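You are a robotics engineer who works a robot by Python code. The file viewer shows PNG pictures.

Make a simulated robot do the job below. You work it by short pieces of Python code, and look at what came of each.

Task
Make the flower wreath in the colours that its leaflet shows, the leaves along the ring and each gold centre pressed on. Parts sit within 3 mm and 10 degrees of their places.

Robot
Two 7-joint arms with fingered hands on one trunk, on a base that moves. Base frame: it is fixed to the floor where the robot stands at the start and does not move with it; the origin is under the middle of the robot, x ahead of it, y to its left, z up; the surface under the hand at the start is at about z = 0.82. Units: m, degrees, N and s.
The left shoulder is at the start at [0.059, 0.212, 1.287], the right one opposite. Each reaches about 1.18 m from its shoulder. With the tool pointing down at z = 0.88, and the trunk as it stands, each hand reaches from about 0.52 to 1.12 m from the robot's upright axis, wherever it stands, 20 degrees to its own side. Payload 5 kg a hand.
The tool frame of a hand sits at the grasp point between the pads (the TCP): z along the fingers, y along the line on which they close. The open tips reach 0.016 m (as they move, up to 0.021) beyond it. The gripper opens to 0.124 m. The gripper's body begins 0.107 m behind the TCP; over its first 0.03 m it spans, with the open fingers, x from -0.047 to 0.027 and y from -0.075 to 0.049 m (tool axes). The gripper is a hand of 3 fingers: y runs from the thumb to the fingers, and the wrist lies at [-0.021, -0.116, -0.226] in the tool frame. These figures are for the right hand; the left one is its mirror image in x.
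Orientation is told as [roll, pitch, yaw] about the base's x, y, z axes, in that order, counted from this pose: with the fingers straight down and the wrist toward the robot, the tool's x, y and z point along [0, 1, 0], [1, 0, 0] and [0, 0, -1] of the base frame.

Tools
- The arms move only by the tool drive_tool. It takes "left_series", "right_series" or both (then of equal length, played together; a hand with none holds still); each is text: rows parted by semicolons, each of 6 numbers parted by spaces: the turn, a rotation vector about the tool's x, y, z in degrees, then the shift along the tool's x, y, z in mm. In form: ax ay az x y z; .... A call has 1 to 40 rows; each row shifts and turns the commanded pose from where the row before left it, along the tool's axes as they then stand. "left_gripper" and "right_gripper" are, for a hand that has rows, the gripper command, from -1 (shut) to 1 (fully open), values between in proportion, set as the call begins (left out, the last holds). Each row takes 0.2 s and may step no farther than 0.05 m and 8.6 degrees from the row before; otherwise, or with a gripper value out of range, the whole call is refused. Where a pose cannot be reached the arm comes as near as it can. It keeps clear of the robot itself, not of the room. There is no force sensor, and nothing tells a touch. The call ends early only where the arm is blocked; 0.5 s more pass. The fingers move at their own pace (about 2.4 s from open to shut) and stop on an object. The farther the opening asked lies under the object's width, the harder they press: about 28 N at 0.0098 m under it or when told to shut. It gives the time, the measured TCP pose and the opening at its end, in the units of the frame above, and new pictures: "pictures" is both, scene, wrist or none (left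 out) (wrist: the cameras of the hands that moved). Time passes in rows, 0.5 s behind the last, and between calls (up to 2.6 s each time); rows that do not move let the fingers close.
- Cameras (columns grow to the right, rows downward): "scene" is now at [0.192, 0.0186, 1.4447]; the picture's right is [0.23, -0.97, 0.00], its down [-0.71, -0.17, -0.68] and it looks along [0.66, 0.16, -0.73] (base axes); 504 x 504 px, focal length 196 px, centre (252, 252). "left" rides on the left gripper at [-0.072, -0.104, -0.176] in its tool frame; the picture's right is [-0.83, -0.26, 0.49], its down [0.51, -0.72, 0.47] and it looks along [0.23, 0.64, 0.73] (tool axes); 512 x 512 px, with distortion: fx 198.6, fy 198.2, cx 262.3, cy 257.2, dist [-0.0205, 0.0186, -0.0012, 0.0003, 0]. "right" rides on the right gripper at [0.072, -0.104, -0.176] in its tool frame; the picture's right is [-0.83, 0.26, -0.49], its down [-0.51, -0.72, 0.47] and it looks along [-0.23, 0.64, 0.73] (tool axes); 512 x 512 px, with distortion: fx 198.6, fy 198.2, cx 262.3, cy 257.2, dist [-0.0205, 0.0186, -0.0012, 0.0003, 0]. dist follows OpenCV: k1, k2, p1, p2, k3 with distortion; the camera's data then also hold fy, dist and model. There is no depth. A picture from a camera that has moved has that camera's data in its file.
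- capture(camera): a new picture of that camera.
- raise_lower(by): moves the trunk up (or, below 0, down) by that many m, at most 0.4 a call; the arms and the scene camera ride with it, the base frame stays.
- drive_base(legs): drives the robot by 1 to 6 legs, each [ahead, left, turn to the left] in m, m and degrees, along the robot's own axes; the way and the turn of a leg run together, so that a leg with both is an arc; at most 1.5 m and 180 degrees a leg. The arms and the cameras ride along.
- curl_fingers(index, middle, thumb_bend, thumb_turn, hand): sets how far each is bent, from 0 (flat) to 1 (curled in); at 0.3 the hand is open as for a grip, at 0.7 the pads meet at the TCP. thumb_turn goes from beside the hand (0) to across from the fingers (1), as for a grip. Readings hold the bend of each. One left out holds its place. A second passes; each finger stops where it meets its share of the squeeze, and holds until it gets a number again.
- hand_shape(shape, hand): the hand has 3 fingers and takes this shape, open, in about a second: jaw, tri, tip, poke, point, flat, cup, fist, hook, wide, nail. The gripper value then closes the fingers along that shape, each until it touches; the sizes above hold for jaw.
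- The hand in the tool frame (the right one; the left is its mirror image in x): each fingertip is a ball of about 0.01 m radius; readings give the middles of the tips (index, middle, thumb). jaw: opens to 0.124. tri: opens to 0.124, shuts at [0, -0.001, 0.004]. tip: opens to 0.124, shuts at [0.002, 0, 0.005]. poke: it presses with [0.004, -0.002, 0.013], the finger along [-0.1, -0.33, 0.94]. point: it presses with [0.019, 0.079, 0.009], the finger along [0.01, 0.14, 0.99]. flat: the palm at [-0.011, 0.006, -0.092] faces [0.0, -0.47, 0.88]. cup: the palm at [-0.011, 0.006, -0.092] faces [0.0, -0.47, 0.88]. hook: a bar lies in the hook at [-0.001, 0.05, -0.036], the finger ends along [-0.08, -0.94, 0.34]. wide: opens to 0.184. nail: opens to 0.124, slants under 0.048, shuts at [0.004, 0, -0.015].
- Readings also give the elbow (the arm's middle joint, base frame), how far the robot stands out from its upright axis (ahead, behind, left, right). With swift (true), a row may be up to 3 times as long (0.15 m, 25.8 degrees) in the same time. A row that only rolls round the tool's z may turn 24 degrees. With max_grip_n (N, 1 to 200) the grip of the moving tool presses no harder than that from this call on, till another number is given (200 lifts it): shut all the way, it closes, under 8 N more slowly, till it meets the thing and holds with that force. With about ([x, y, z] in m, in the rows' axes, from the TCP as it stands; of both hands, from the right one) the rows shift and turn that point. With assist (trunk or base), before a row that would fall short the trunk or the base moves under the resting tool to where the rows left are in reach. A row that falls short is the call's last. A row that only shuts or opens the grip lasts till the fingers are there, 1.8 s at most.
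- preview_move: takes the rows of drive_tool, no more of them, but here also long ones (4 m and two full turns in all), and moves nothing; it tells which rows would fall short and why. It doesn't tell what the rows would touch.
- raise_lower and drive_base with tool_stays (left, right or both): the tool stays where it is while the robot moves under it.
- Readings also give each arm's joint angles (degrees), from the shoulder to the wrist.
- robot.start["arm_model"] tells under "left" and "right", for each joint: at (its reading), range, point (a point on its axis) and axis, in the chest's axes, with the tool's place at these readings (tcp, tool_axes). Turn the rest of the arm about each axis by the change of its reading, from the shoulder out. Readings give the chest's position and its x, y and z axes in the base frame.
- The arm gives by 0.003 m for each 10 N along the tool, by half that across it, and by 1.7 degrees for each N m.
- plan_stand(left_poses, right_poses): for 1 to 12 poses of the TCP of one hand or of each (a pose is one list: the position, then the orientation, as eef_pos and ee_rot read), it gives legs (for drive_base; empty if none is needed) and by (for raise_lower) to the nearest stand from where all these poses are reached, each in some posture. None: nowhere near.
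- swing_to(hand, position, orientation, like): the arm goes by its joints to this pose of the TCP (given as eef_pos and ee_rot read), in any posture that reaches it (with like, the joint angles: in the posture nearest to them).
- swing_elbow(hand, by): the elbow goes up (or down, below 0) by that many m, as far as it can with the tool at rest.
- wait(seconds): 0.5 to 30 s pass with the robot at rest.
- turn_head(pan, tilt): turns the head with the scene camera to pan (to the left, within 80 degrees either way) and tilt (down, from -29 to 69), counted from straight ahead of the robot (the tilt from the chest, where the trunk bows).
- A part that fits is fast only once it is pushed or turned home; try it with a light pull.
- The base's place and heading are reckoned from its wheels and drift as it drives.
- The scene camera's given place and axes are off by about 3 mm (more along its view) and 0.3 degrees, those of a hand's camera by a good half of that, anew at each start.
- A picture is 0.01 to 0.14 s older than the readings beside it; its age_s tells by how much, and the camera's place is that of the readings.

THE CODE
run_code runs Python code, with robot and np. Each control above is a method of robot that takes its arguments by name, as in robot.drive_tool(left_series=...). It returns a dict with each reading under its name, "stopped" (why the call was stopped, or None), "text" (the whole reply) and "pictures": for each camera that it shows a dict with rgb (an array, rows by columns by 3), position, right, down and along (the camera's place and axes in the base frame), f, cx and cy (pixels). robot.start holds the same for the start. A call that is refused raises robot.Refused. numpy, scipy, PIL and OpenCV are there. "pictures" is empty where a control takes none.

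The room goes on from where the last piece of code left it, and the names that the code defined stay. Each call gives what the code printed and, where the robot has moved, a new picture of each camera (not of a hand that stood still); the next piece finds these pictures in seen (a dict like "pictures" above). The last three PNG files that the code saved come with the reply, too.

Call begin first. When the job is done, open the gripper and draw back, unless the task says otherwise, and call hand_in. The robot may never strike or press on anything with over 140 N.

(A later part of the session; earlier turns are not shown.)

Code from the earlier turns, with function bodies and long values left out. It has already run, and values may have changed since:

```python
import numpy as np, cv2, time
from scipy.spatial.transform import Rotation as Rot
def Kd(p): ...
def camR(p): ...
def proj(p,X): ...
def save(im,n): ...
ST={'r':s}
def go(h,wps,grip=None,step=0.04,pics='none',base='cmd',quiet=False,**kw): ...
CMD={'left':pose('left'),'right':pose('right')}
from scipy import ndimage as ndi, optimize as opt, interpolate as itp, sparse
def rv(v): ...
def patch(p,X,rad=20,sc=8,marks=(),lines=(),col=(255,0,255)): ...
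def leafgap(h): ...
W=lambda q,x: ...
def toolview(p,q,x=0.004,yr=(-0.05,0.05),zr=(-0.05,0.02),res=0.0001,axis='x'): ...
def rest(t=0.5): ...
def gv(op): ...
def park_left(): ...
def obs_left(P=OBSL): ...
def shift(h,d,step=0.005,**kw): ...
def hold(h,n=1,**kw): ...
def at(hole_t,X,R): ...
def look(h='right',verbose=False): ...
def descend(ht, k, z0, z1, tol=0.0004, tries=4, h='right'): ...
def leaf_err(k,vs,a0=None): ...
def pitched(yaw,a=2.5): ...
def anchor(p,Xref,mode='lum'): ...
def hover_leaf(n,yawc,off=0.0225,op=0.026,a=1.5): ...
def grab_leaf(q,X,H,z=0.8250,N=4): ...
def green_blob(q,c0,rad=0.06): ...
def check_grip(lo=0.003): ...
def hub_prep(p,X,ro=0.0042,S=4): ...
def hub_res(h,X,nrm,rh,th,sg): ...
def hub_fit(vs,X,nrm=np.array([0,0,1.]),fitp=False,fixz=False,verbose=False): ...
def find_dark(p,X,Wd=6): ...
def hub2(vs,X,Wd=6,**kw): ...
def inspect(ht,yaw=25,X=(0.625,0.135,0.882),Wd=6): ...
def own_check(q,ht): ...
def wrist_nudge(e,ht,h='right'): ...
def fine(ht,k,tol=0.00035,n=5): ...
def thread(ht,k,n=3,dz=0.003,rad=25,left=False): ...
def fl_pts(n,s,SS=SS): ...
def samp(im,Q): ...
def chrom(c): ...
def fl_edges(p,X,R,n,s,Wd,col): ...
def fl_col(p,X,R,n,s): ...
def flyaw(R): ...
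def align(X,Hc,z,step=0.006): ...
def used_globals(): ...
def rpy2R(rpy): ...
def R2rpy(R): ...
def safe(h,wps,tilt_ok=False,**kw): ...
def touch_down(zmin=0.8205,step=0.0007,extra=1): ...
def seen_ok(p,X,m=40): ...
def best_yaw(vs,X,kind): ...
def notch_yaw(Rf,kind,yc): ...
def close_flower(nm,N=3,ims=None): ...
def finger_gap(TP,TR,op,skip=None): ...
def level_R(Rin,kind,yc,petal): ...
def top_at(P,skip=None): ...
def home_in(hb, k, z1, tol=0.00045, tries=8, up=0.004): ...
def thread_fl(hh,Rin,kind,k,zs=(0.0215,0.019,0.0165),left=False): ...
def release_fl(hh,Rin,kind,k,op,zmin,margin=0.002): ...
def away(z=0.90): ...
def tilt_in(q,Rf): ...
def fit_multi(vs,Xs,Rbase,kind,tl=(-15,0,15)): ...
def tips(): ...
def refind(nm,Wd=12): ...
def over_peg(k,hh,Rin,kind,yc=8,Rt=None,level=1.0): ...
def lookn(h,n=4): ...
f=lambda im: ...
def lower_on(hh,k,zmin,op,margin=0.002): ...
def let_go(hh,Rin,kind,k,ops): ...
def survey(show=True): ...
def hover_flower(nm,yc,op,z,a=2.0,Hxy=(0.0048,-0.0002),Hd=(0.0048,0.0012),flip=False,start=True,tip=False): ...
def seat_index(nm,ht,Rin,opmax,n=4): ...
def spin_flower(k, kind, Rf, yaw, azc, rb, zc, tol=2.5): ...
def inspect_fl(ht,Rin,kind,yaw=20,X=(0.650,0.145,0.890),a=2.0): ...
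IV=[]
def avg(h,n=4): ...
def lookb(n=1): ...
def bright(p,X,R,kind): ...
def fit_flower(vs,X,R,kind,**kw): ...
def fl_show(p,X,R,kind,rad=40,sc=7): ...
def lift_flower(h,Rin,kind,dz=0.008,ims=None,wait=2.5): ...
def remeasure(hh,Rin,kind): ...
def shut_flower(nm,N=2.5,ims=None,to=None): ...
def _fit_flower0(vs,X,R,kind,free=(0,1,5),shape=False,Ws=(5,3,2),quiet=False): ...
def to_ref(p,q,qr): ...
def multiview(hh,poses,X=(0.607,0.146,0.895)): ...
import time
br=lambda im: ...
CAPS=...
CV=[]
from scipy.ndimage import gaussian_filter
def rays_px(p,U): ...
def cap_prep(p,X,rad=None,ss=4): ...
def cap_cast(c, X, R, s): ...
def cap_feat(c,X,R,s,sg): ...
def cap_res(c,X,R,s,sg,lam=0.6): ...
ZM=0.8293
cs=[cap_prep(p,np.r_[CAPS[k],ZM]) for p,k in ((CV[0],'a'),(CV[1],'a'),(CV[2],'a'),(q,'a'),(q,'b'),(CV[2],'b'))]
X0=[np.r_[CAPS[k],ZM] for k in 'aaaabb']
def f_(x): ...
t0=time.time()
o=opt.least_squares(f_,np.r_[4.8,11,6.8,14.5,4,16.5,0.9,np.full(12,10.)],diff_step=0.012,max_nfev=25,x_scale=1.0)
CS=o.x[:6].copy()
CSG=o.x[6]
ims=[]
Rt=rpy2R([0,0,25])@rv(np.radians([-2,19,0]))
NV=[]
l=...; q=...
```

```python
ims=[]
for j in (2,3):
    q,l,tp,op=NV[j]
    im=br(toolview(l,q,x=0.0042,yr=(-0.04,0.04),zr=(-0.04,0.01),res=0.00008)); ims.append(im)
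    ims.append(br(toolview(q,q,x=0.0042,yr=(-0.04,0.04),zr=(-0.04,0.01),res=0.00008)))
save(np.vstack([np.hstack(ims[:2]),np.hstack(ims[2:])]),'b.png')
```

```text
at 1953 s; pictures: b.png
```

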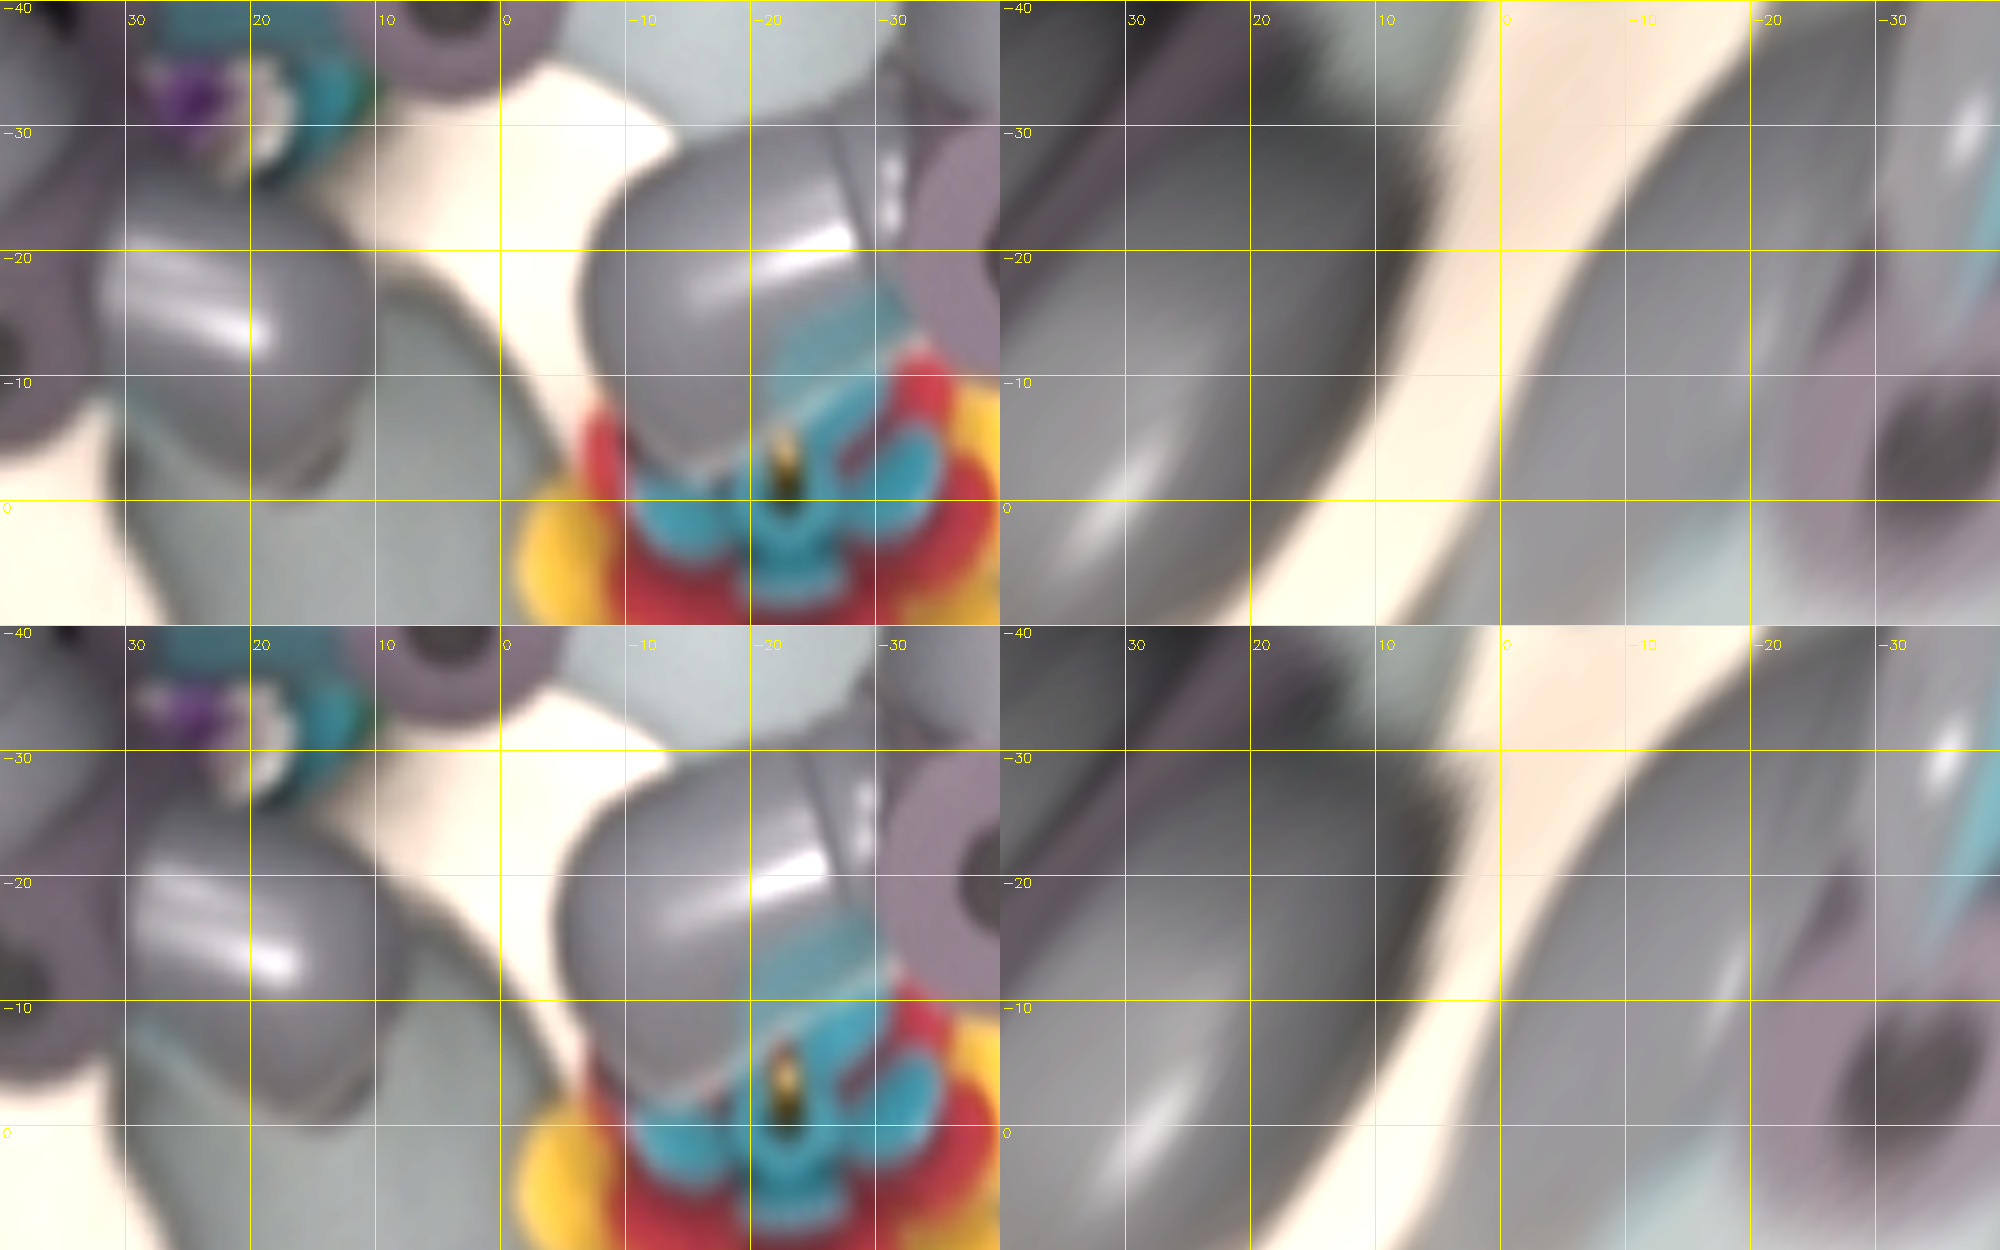

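```python
def thumb_mask(c,q,Xh,op,r=0.0122):
    # pixels hidden by the thumb (capsule placed beside the head at Xh)
    ht=q['TR'].T@(Xh-q['TP']); A=np.array([0.003,ht[1]-(op/2+0.0103),-0.017]); d=np.array([0,-0.94,-0.34])
    n,ss=c['n'],c['ss']; D=c['D'].reshape(n*ss,n*ss,3)[ss//2::ss,ss//2::ss].reshape(-1,3); m=np.zeros(len(D),bool)
    for s in np.arange(0,0.04,0.003):
        P=W(q,A+s*d)-c['o']; t=D@P; m|=(P@P-t*t<r*r)
    return m.reshape(n,n)
def cap_fit(vs,X,R=np.eye(3),free=(0,1),q=None,op=None,quiet=False,its=2,wt=0.25,mask=None):
    # X: foot centre; the tilt turns about the head (12 mm up); free from x,y,z,rx,ry
    X=np.array(X,float); R=np.array(R); free=list(free); R00=R.copy()
    for it in range(its):
        cs=[cap_prep(p,X) for p in vs]
        for c in cs:
            if q is not None and c['p']['h']=='right': c['ok']=c['ok']&~thumb_mask(c,q,X+0.012*R[:,2],op)
            c['ok']=c['ok']&((c['im'][...,0]-c['im'][...,2])>-22)
            F=cap_feat(c,X,R,CS,1.0)[[0,3,6,9]].sum(0)>0.3; c['ok']&=cv2.dilate(F.astype(np.uint8),cv2.getStructuringElement(cv2.MORPH_ELLIPSE,(9,9) if it else (13,13)))>0
        def un(y):
            x=np.zeros(5); x[free]=y-10; Rn=rv(np.radians([3*x[3],3*x[4],0]))@R; return X+0.012*R[:,2]+x[:3]*1e-3-0.012*Rn[:,2],Rn
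        f=lambda y:np.concatenate([cap_res(c,*un(y),CS,CSG if c['p']['h']=='right' else CSGL)[0] for c in cs]+[wt*(y-10)])
        o=opt.least_squares(f,np.full(len(free),10.),diff_step=0.015,max_nfev=12,xtol=1e-3); X,R=un(o.x)
    CAPFIT[:]=[cs,X,R,np.sqrt(np.mean(o.fun**2))]
    if not quiet: print('cap foot',(X*1000).round(2),'lean x/y deg',np.degrees(R[:2,2]).round(1),'rms %.1f'%CAPFIT[3])
    return X,R
CAPFIT=[]; CSGL=CSG
def cap_lines(X,R,p):
    rs,hs,rh,h1,rt,h2=CS*1e-3; a=np.linspace(0,2*np.pi,40); cir=lambda r,z:X+np.c_[r*np.cos(a),r*np.sin(a),np.full(40,z)]@R.T
    d=R.T@(np.array(p['position'])-X); a0=np.arctan2(d[1],d[0]); b=a0+np.linspace(-np.pi/2,np.pi/2,20); arc=lambda r,z:X+np.c_[r*np.cos(b),r*np.sin(b),np.full(20,z)]@R.T
    return [cir(rh,h1),arc(rs,0),arc(rh,hs)]
def cap_show(p,X,R=np.eye(3),rad=22,sc=11,marks=()):
    im=patch(p,X+0.008*R[:,2],rad,sc); g=min(2.2,150/np.mean(im)); p2=dict(p); p2['rgb']=np.clip(p['rgb']*g,0,255).astype(np.uint8)
    return patch(p2,X+0.008*R[:,2],rad,sc,lines=cap_lines(X,R,p),marks=marks,col=(0,0,255))
park_left()
HC=np.array([0.0042,0.0015,-0.006])
Rt=pitched(20,4.0); Xc=np.r_[CAPS['d'],ZM]
safe('right',[([0.61,0.05,0.92],Rt,0.04),(at(HC,Xc+[0,0,0.06],Rt),Rt,0.03)],grip=gv(0.018)); rest(0.8)
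q=lookb(3); print(q['n'],q['med'],q['dx'].round(1))
Xc,_=cap_fit([q],Xc); save(cap_show(q,Xc),'a.png')
```

```text
left at [0.4578, 0.497, 1.1711] [0.2, 0.1, -0.1] op 0.0233 j [127.4, 64.4, -89.0, 133.2, 71.1, -78.9, 64.1] gaps 0.178 0.468 0.13
tuck 0.105 -> 0.211
right at [0.6319, -0.0958, 0.8833] [0.2, -3.8, 19.5] op 0.0152 j [37.0, 19.6, 16.9, 108.3, 32.8, -88.7, -18.6] gaps 0.162 0.122 0.552
146 0.07831765406561877 [ 0.5  0.9  0.8  1.  -0.3  0.5]
cap foot [632.87 -91.98 829.3 ] lean x/y deg [0. 0.] rms 2.3
at 1964 s; pictures: scene, right, left, a.png
```

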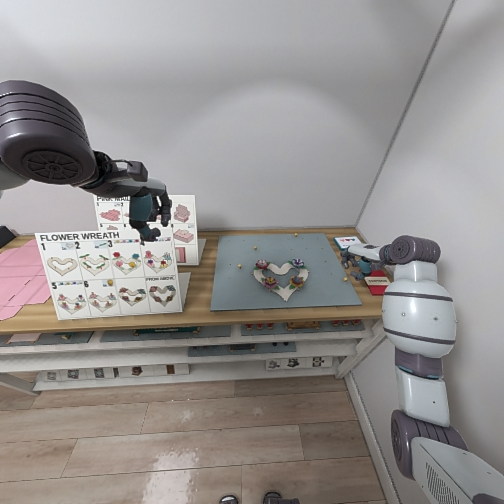

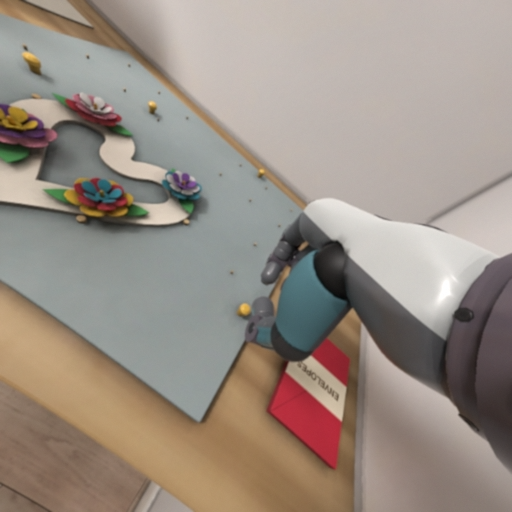

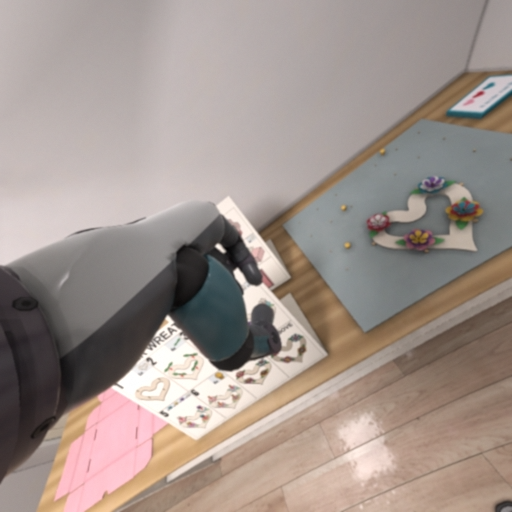

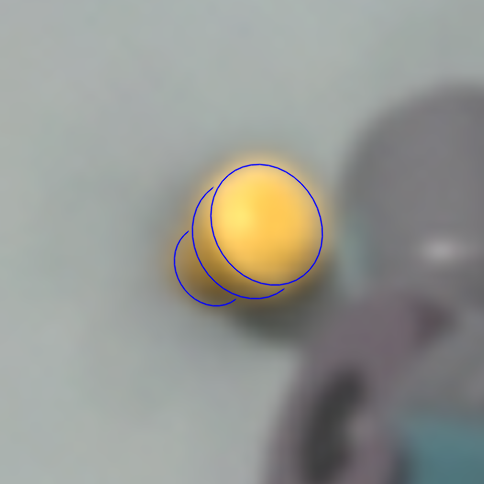

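```python
def hover_cap(nm,yaw,a=4.0,op=0.020,zn=0.0113,start=True):
    Xc=np.r_[CAPS[nm][:2],ZM]; Rt=pitched(yaw,a); ims=[]
    if start:
        safe('right',[(at(HC,Xc+[0,0,0.06],Rt),Rt,0.03)],grip=gv(op)); rest(1.0)
        q=lookb(3); X1,_=cap_fit([q],Xc,q=q,op=ST['r']['right_opening'],its=3)
        if np.linalg.norm(X1-Xc)>0.005: raise RuntimeError('cap not where expected')
        Xc=X1
    safe('right',[(at(HC,Xc+[0,0,0.034],Rt),Rt,0.015)],quiet=True); rest(0.6)
    for zz,st,g in ((0.026,0.004,1),(0.021,0.002,0.8),(0.017,0.002,0.7),(0.014,0.002,0.6),(zn,0.002,0.6),(None,0,0)):
        q=lookb(2); Xc,_=cap_fit([q],Xc,q=q,op=ST['r']['right_opening'],quiet=True); d=Xc-W(q,HC)
        print(q['n'],'axis in tool',(q['TR'].T@(Xc+[0,0,-d[2]]-q['TP'])*1000).round(1)[:2],'nail h',round(-d[2]*1000,1),'rms %.1f'%CAPFIT[3],end=' | ')
        if zz in (0.026,0.017,None): ims.append(cap_show(q,Xc))
        if zz is None: break
        if zz<0.019 and np.linalg.norm(d[:2])>0.0025: raise RuntimeError('off centre')
        shift('right',[g*d[0],g*d[1],d[2]+zz],st); rest()
    CAPS[nm]=Xc[:2]; save(np.hstack(ims),'a.png'); print('\n',ST['r']['right_opening'],ST['r']['right_eef_pos'],tips().round(1).tolist())
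    return q,Xc,ims
CAPS['d']=Xc[:2]
q,Xc,ims=hover_cap('d',20)
```

```text
right at [0.6314, -0.095, 0.8863] [0.3, -3.9, 19.5] op 0.0188 j [37.2, 19.7, 16.8, 108.3, 32.8, -88.8, -18.5] gaps 0.162 0.122 0.552
cap foot [632.86 -92.27 829.3 ] lean x/y deg [0. 0.] rms 1.7
137 axis in tool [2.1 1.7] nail h 37.0 rms 3.5 | 128 axis in tool [5.  1.4] nail h 26.2 rms 2.6 | 127 axis in tool [4. 1.] nail h 21.2 rms 2.5 | 128 axis in tool [3.6 2.1] nail h 16.3 rms 2.3 | 123 axis in tool [4.9 1.6] nail h 14.1 rms 2.4 | 125 axis in tool [4.2 1.6] nail h 11.1 rms 3.0 | 
 0.0186 [0.6339, -0.0987, 0.8337] [[5.2, 20.7, -13.6], [3.2, -21.0, -16.0]]
at 1974 s; pictures: scene, right, a.png
```

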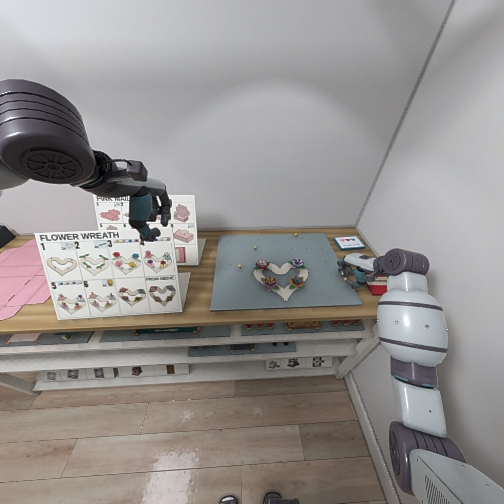

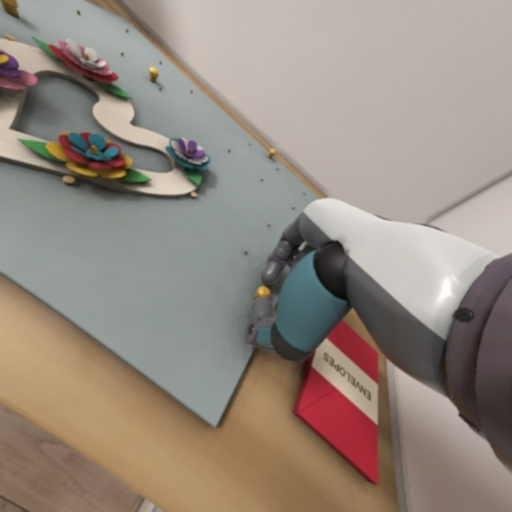

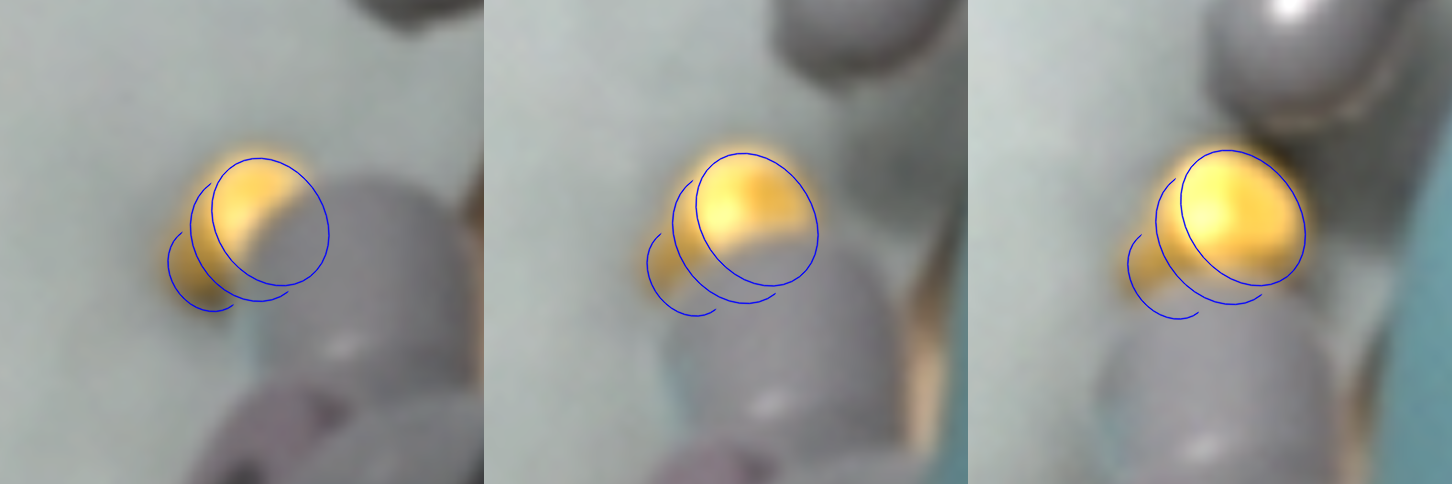

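```python
def cap_in(q,X,R): return (q['TR'].T@(X-q['TP'])), q['TR'].T@R
def shut_cap(Xc,ims,tos=(0.012,0.005),N=3):
    ims[:]=ims[-1:]; R=np.eye(3)
    for to in tos:
        hold('right',1,right_gripper=gv(to),max_grip_n=N); rest(1.6); op=ST['r']['right_opening']
        q=lookb(4); X,R=cap_fit([q],Xc,R,free=(0,1,3,4),q=q,op=op); f,Rin=cap_in(q,X,R)
        print('op',op,tips().round(1).tolist(),'foot in tool',(f*1000).round(1),'head in tool',((f+0.012*Rin[:,2])*1000).round(1),'lean',tilt_in(q,R)); ims.append(cap_show(q,X,R))
    save(np.hstack(ims),'a.png'); return q,f,Rin
q,f,Rin=shut_cap(Xc,ims)
```

```text
cap foot [634.02 -92.15 829.3 ] lean x/y deg [-0.   0.1] rms 3.3
op 0.0127 [[5.1, 16.9, -14.9], [2.3, -17.0, -17.4]] foot in tool [4.1 0.8 5.1] head in tool [ 4.2  1.7 -6.8] lean [-0.   0.1]
cap foot [633.98 -92.09 829.3 ] lean x/y deg [-0.   0.1] rms 3.0
op 0.0088 [[6.0, 14.0, -15.6], [3.7, -15.1, -16.3]] foot in tool [4.2 0.9 5.5] head in tool [ 4.3  1.7 -6.4] lean [-0.   0.1]
at 1979 s; pictures: scene, right, a.png
```

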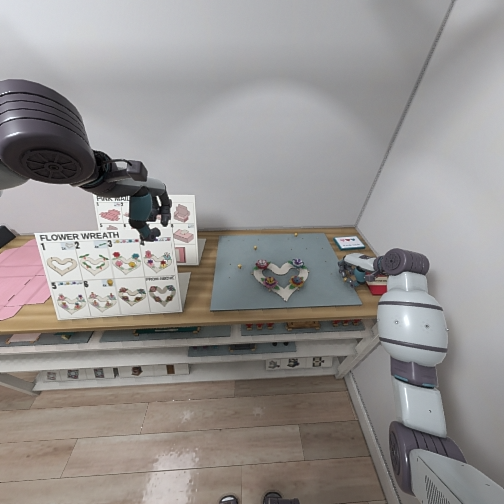

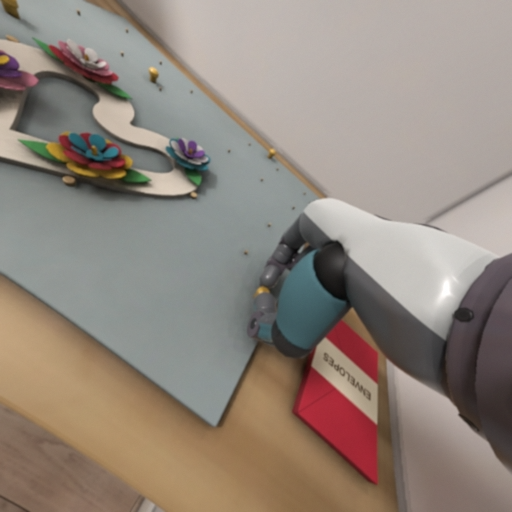

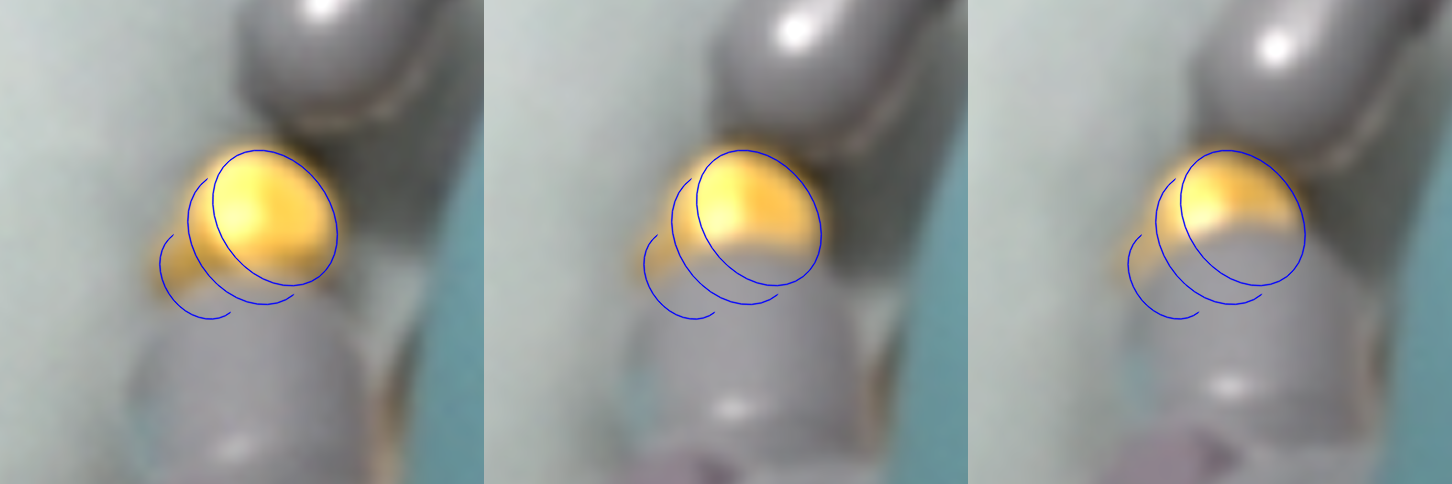

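```python
def cap_fit(vs,X,R=np.eye(3),free=(0,1),q=None,op=None,quiet=False,its=2,wt=0.6,gn=4):
    X=np.array(X,float); R=np.array(R); free=list(free); Xi,Ri=X.copy(),R.copy(); x=np.zeros(5)
    def un(x):
        Rn=rv(np.radians([5*x[3],5*x[4],0]))@Ri; return Xi+0.012*Ri[:,2]+x[:3]*1e-3-0.012*Rn[:,2],Rn
    for it in range(its):
        X,R=un(x); cs=[cap_prep(p,X) for p in vs]
        for c in cs:
            if q is not None and c['p']['h']=='right': c['ok']=c['ok']&~thumb_mask(c,c['p'],X+0.012*R[:,2],op)
            c['ok']=c['ok']&((c['im'][...,0]-c['im'][...,2])>-22)
            F=cap_feat(c,X,R,CS,1.0)[[0,3,6,9]].sum(0)>0.3; c['ok']&=cv2.dilate(F.astype(np.uint8),cv2.getStructuringElement(cv2.MORPH_ELLIPSE,(7,7) if it else (11,11)))>0
        f=lambda x:np.concatenate([cap_res(c,*un(x),CS,CSG if c['p']['h']=='right' else CSGL)[0] for c in cs]+[wt*x*np.array([1,1,1,4,4])])
        r=f(x)
        for g in range(gn):
            J=np.array([(f(x+0.3*np.eye(5)[j])-f(x-0.3*np.eye(5)[j]))/0.6 for j in free]).T
            d=np.zeros(5); d[free]=np.clip(-np.linalg.lstsq(J,r,rcond=None)[0],-1.5,1.5)
            for s in (1,0.5,0.2):
                r2=f(x+s*d)
                if r2@r2<r@r: x=x+s*d; r=r2; break
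            if np.abs(d).max()<0.05: break
    X,R=un(x); sd=np.sqrt(np.diag(np.linalg.inv(J.T@J))*np.mean(r*r))*3
    CAPFIT[:]=[cs,X,R,np.sqrt(np.mean(r*r))]
    if not quiet: print('cap foot',(X*1000).round(2),'lean x/y deg',np.degrees(R[:2,2]).round(1),'rms %.1f'%CAPFIT[3],'sd',sd.round(2))
    return X,R
def lift_cap(f,Rin,dz,ims,wait=2.0):
    shift('right',[0,0,dz],0.003); rest(wait); q=lookb(4); op=ST['r']['right_opening']
    X,R=cap_fit([q],W(q,f),q['TR']@Rin,free=(0,1,3,4),q=q,op=op); f2,R2=cap_in(q,X,R)
    hd=lambda f,R:f+0.012*R[:,2]
    print('op',op,'head in tool',(hd(f2,R2)*1000).round(1),'foot',(f2*1000).round(1),'lean',tilt_in(q,R)); ims.append(cap_show(q,W(q,f),q['TR']@Rin)); save(np.hstack(ims[-4:]),'a.png')
    if np.linalg.norm(hd(f2,R2)-hd(f,Rin))>0.0015 or op<0.007: raise RuntimeError('cap shifted in hand')
    return q
q=lift_cap(f,Rin,0.005,ims,3.0)
```

```text
cap foot [632.86 -91.69 833.74] lean x/y deg [ 3.5 -3.3] rms 3.0 sd [0.26 0.17 0.47 0.96]
op 0.0089 head in tool [ 4.2  1.4 -6.4] foot [5.1 0.1 5.5] lean [ 2.2 -4.3]
at 1983 s; pictures: scene, right, a.png
```

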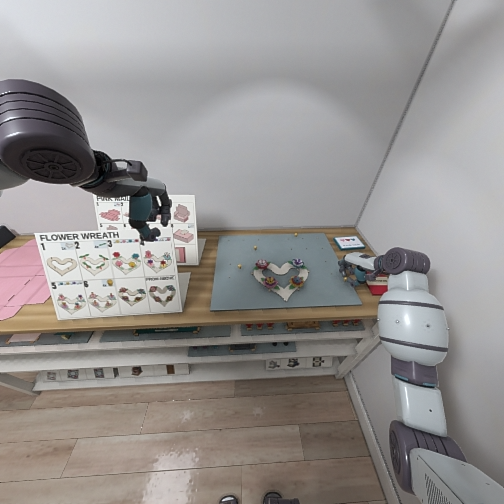

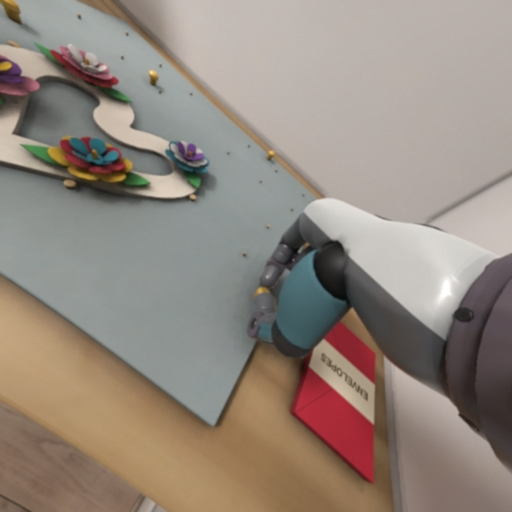

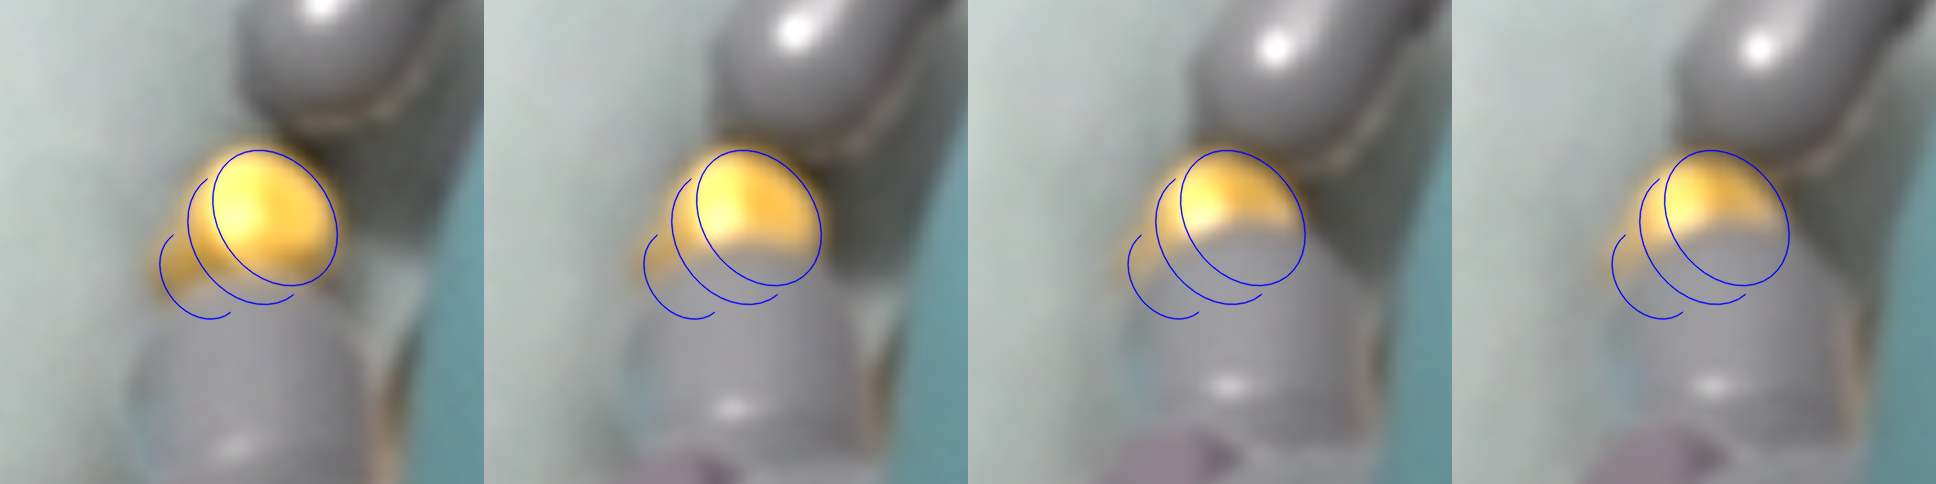

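```python
OBS2=([0.765,0.295,0.905],[0,0,-25])
def inspect_cap(f,Rin,X=(0.745,0.165,0.885),yaw=28,a=4.0,roll=0,move=True):
    Rt=pitched(yaw,a)@rv(np.radians([0,roll,0])); p=CMD['right'][0]
    if move:
        safe('right',[(np.r_[p[:2],max(p[2],0.90)],CMD['right'][1],0.012),(at(f,np.r_[X[:2],0.90],Rt),Rt,0.025)],quiet=True); check_grip(0.007)
    if CMD['left'][0][2]>1.1: safe('left',[([0.48,0.40,1.17],[0,0,0]),([0.58,0.32,1.02],[0,0,-15]),([0.70,0.30,0.93],[0,0,-25])],chunk=3,quiet=True)
    if np.linalg.norm(CMD['left'][0]-OBS2[0])>0.005: safe('left',[OBS2])
    safe('right',[(at(f,X,Rt),Rt,0.012)],quiet=True); rest(0.8); out=[]
    for i in range(2):
        q=lookn('right'); l=lookn('left'); op=ST['r']['right_opening']
        X1,R1=cap_fit([q,l],W(q,f),q['TR']@Rin,free=range(5),q=q,op=op); out.append(cap_in(q,X1,R1))
        print(q['n'],l['n'],round(q['med'],2),round(l['med'],2),op,'foot',(out[-1][0]*1000).round(2),'head',((out[-1][0]+0.012*out[-1][1][:,2])*1000).round(2),'lean',tilt_in(q,R1))
    save(np.hstack([cap_show(p,X1,R1,18,14) for p in (q,l)]+[br(patch(l,X1+0.008*R1[:,2],18,14))]),'b.png'); IV[:]=[q,l]
    return np.mean([o[0] for o in out],0),Rot.from_matrix([o[1] for o in out]).mean().as_matrix()
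f1,Rin1=inspect_cap(f,Rin)
```

```text
left pos [0.7651, 0.2928, 0.9042] rot [0.0, -0.1, -24.8] open 0.0233 elbow [0.3587, 0.6566, 1.2259] j [105.8, 23.1, -98.8, 77.5, 66.2, -44.5, 33.8] stopped None t 1996.6
Traceback (most recent call last):
  File "code238", line 15, in <module>
    f1,Rin1=inspect_cap(f,Rin)
            ~~~~~~~~~~~^^^^^^^
  File "code238", line 7, in inspect_cap
    if np.linalg.norm(CMD['left'][0]-OBS2[0])>0.005: safe('left',[OBS2])
                                                     ~~~~^^^^^^^^^^^^^^^
  File "code109", line 10, in safe
    return _safe0(h,wps,**kw)
  File "code36", line 23, in safe
    show(r,h); raise RuntimeError('clearance %s %s %s'%(wallgap(),tablegap(h),leafgap(h)))
               ^^^^^^^^^^^^^^^^^^^^^^^^^^^^^^^^^^^^^^^^^^^^^^^^^^^^^^^^^^^^^^^^^^^^^^^^^^^
RuntimeError: clearance 0.231 0.204 0.001
at 1997 s; pictures: scene, right, left
```

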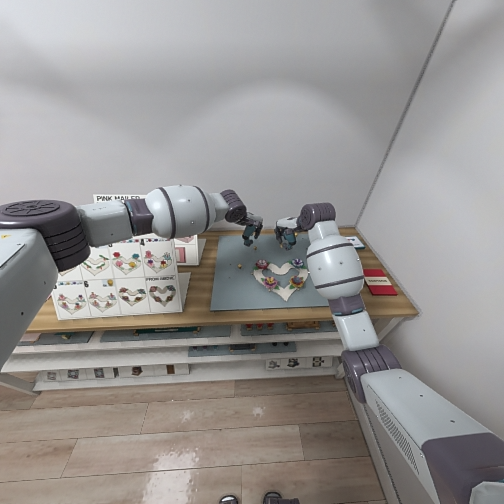

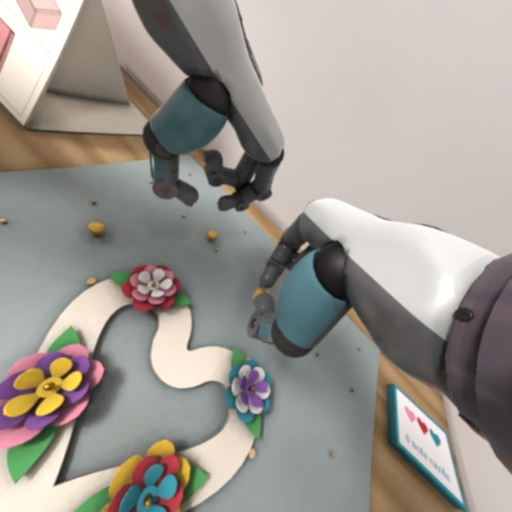

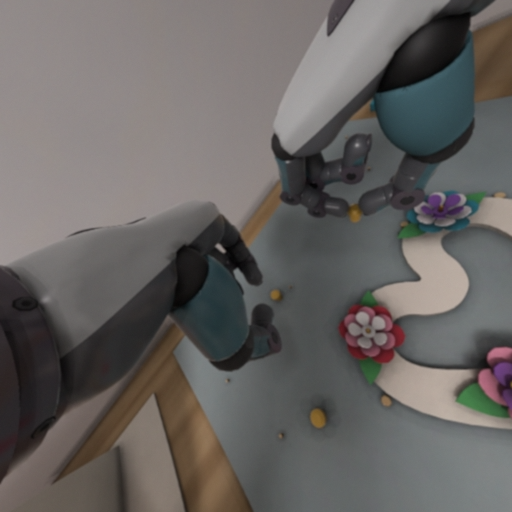

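```python
go('left',[([0.735,0.29,0.925],[0,0,-25],0.02)],quiet=True); rest(0.5); print(leafgap('left'), ST['r']['left_eef_pos'])
s=robot.capture(camera='scene')['pictures']['scene']
save(cv2.resize(s['rgb'][170:330,10:230],None,fx=6,fy=6,interpolation=cv2.INTER_CUBIC),'a.png')
```

```text
0.017 [0.7368, 0.2882, 0.9253]
at 1999 s; pictures: scene, left, a.png
```

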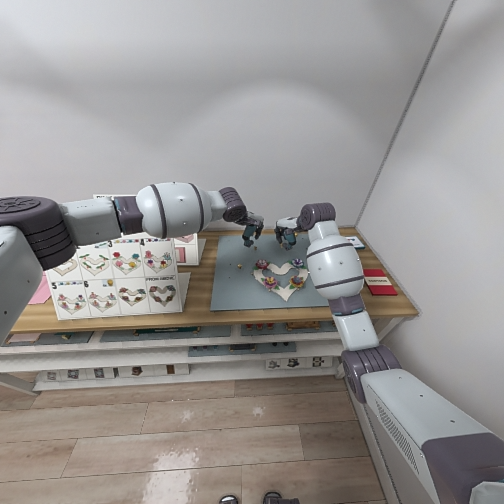

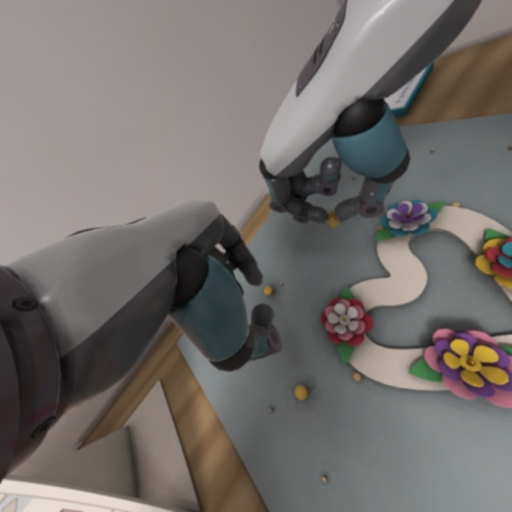

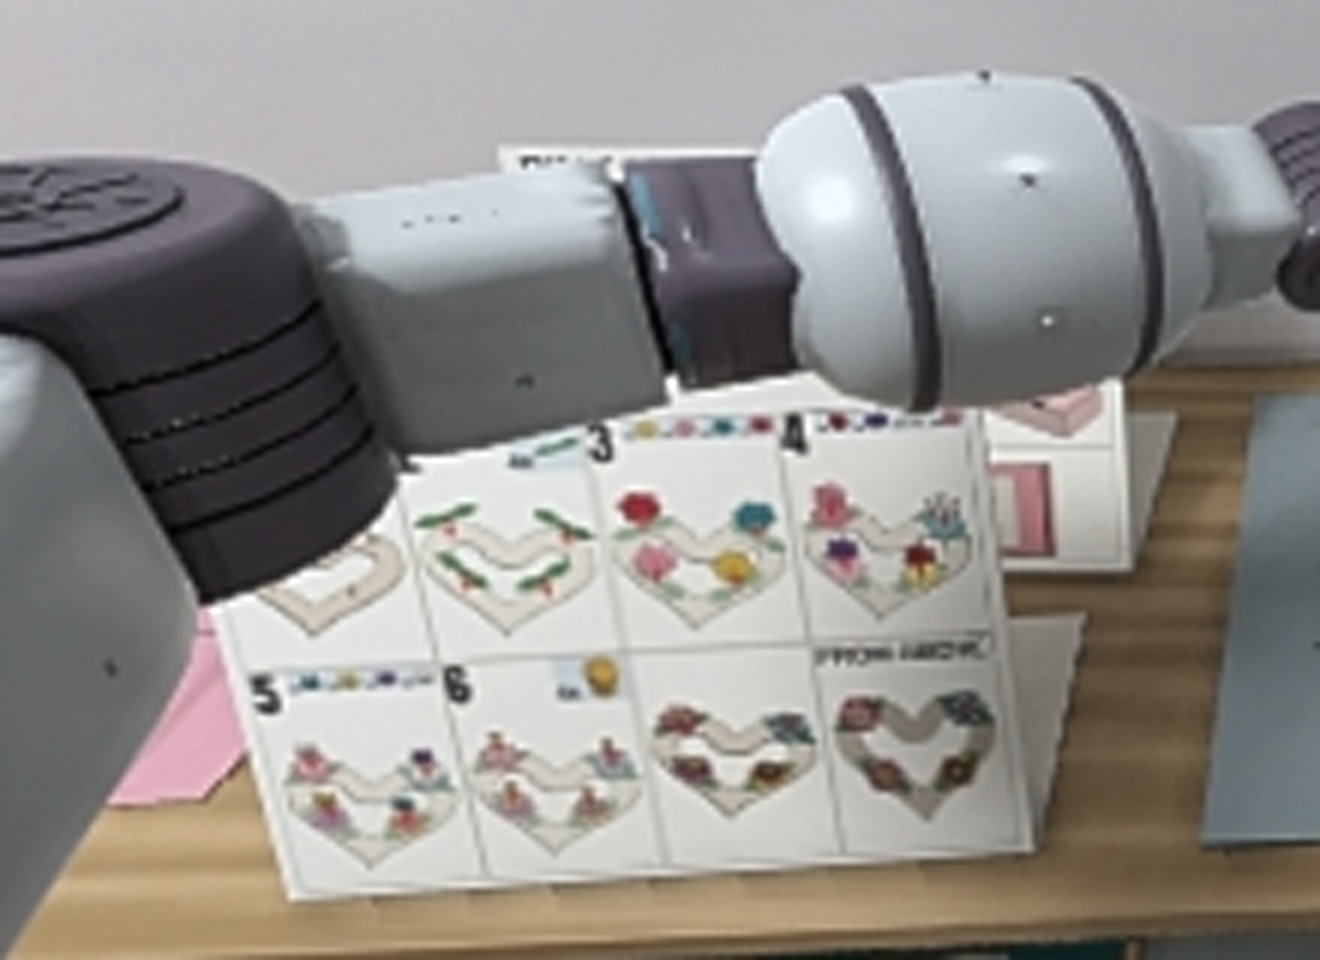

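```python
OBS2=([0.715,0.27,0.915],[0,0,-25])
go('left',[(OBS2[0],OBS2[1],0.02)],quiet=True); rest(0.5); print(leafgap('left'))
f1,Rin1=inspect_cap(f,Rin,X=(0.735,0.155,0.89))
```

```text
0.033
Traceback (most recent call last):
  File "code240", line 3, in <module>
    f1,Rin1=inspect_cap(f,Rin,X=(0.735,0.155,0.89))
            ~~~~~~~~~~~^^^^^^^^^^^^^^^^^^^^^^^^^^^^
  File "code238", line 5, in inspect_cap
    safe('right',[(np.r_[p[:2],max(p[2],0.90)],CMD['right'][1],0.012),(at(f,np.r_[X[:2],0.90],Rt),Rt,0.025)],quiet=True); check_grip(0.007)
                                                                                                                          ~~~~~~~~~~^^^^^^^
  File "code87", line 4, in check_grip
    if o<lo: raise RuntimeError('grip lost %s'%o)
             ^^^^^^^^^^^^^^^^^^^^^^^^^^^^^^^^^^^^
RuntimeError: grip lost 0.0067
at 2001 s; pictures: scene, right, left
```

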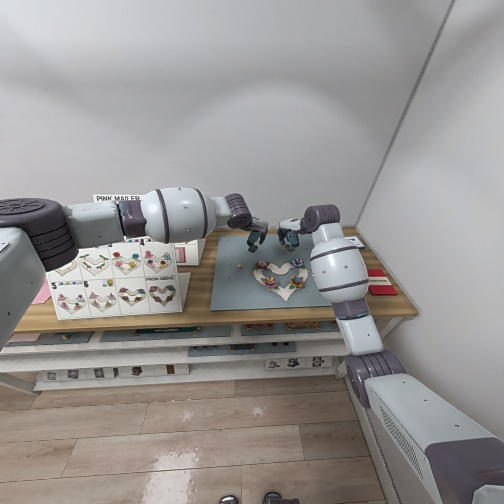

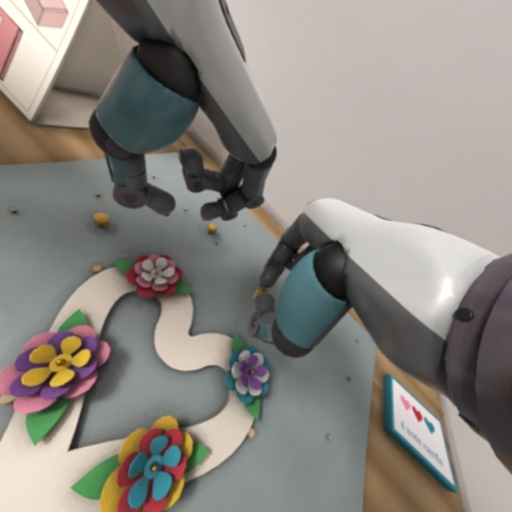

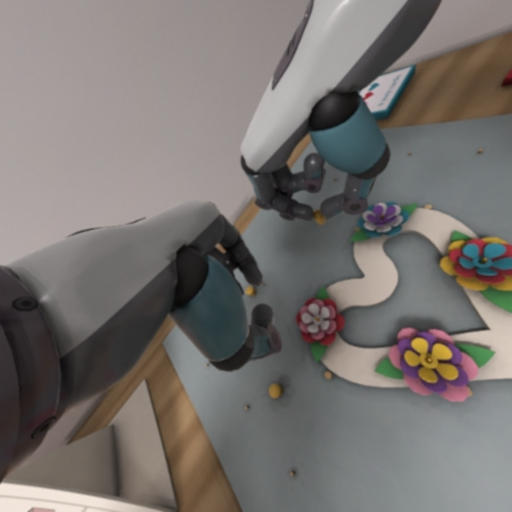

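```python
q0=look('right'); l0=look('left'); op0=ST['r']['right_opening']
Rt=pitched(28,4.0)
safe('right',[(at(f,(0.765,0.160,0.880),Rt),Rt,0.02),(at(f,(0.775,0.160,0.848),Rt),Rt,0.015),(at(f,(0.775,0.160,0.838),Rt),Rt,0.006)],quiet=True); rest(0.5)
q=lookn('right',2); l=lookn('left',2); op=ST['r']['right_opening']; print(op0,op,tips().round(1).tolist())
ims=[]
for a,b,o_ in ((q0,l0,op0),(q,l,op)):
    X1,R1=cap_fit([a,b],W(a,f),a['TR']@Rin,free=range(5),q=a,op=o_,its=3); f2,R2=cap_in(a,X1,R1); print(a['n'],b['n'],'foot',(f2*1000).round(1),'head',((f2+0.012*R2[:,2])*1000).round(1),tilt_in(a,R1))
    ims.append(np.hstack([cap_show(p,X1,R1,18,14) for p in (a,b)]+[br(patch(b,X1+0.008*R1[:,2],18,14))]))
save(np.vstack(ims),'b.png')
```

```text
0.0067 0.0068 [[5.4, 13.5, -14.1], [2.8, -15.1, -15.9]]
cap foot [734.43 154.58 900.89] lean x/y deg [-0.7 -0.5] rms 2.3 sd [0.41 0.19 0.48 0.23 0.27]
161 159 foot [ 4.6 -0.1  6.2] head [ 4.7  0.6 -5.8] [-0.8 -0.1]
cap foot [771.53 161.06 843.06] lean x/y deg [-0.2 -4.4] rms 2.1 sd [0.65 0.19 0.84 0.4  0.54]
104 160 foot [ 6.5 -1.6  2.3] head [ 5.8 -1.2 -9.7] [-2.2 -3.8]
at 2004 s; pictures: scene, right, b.png
```

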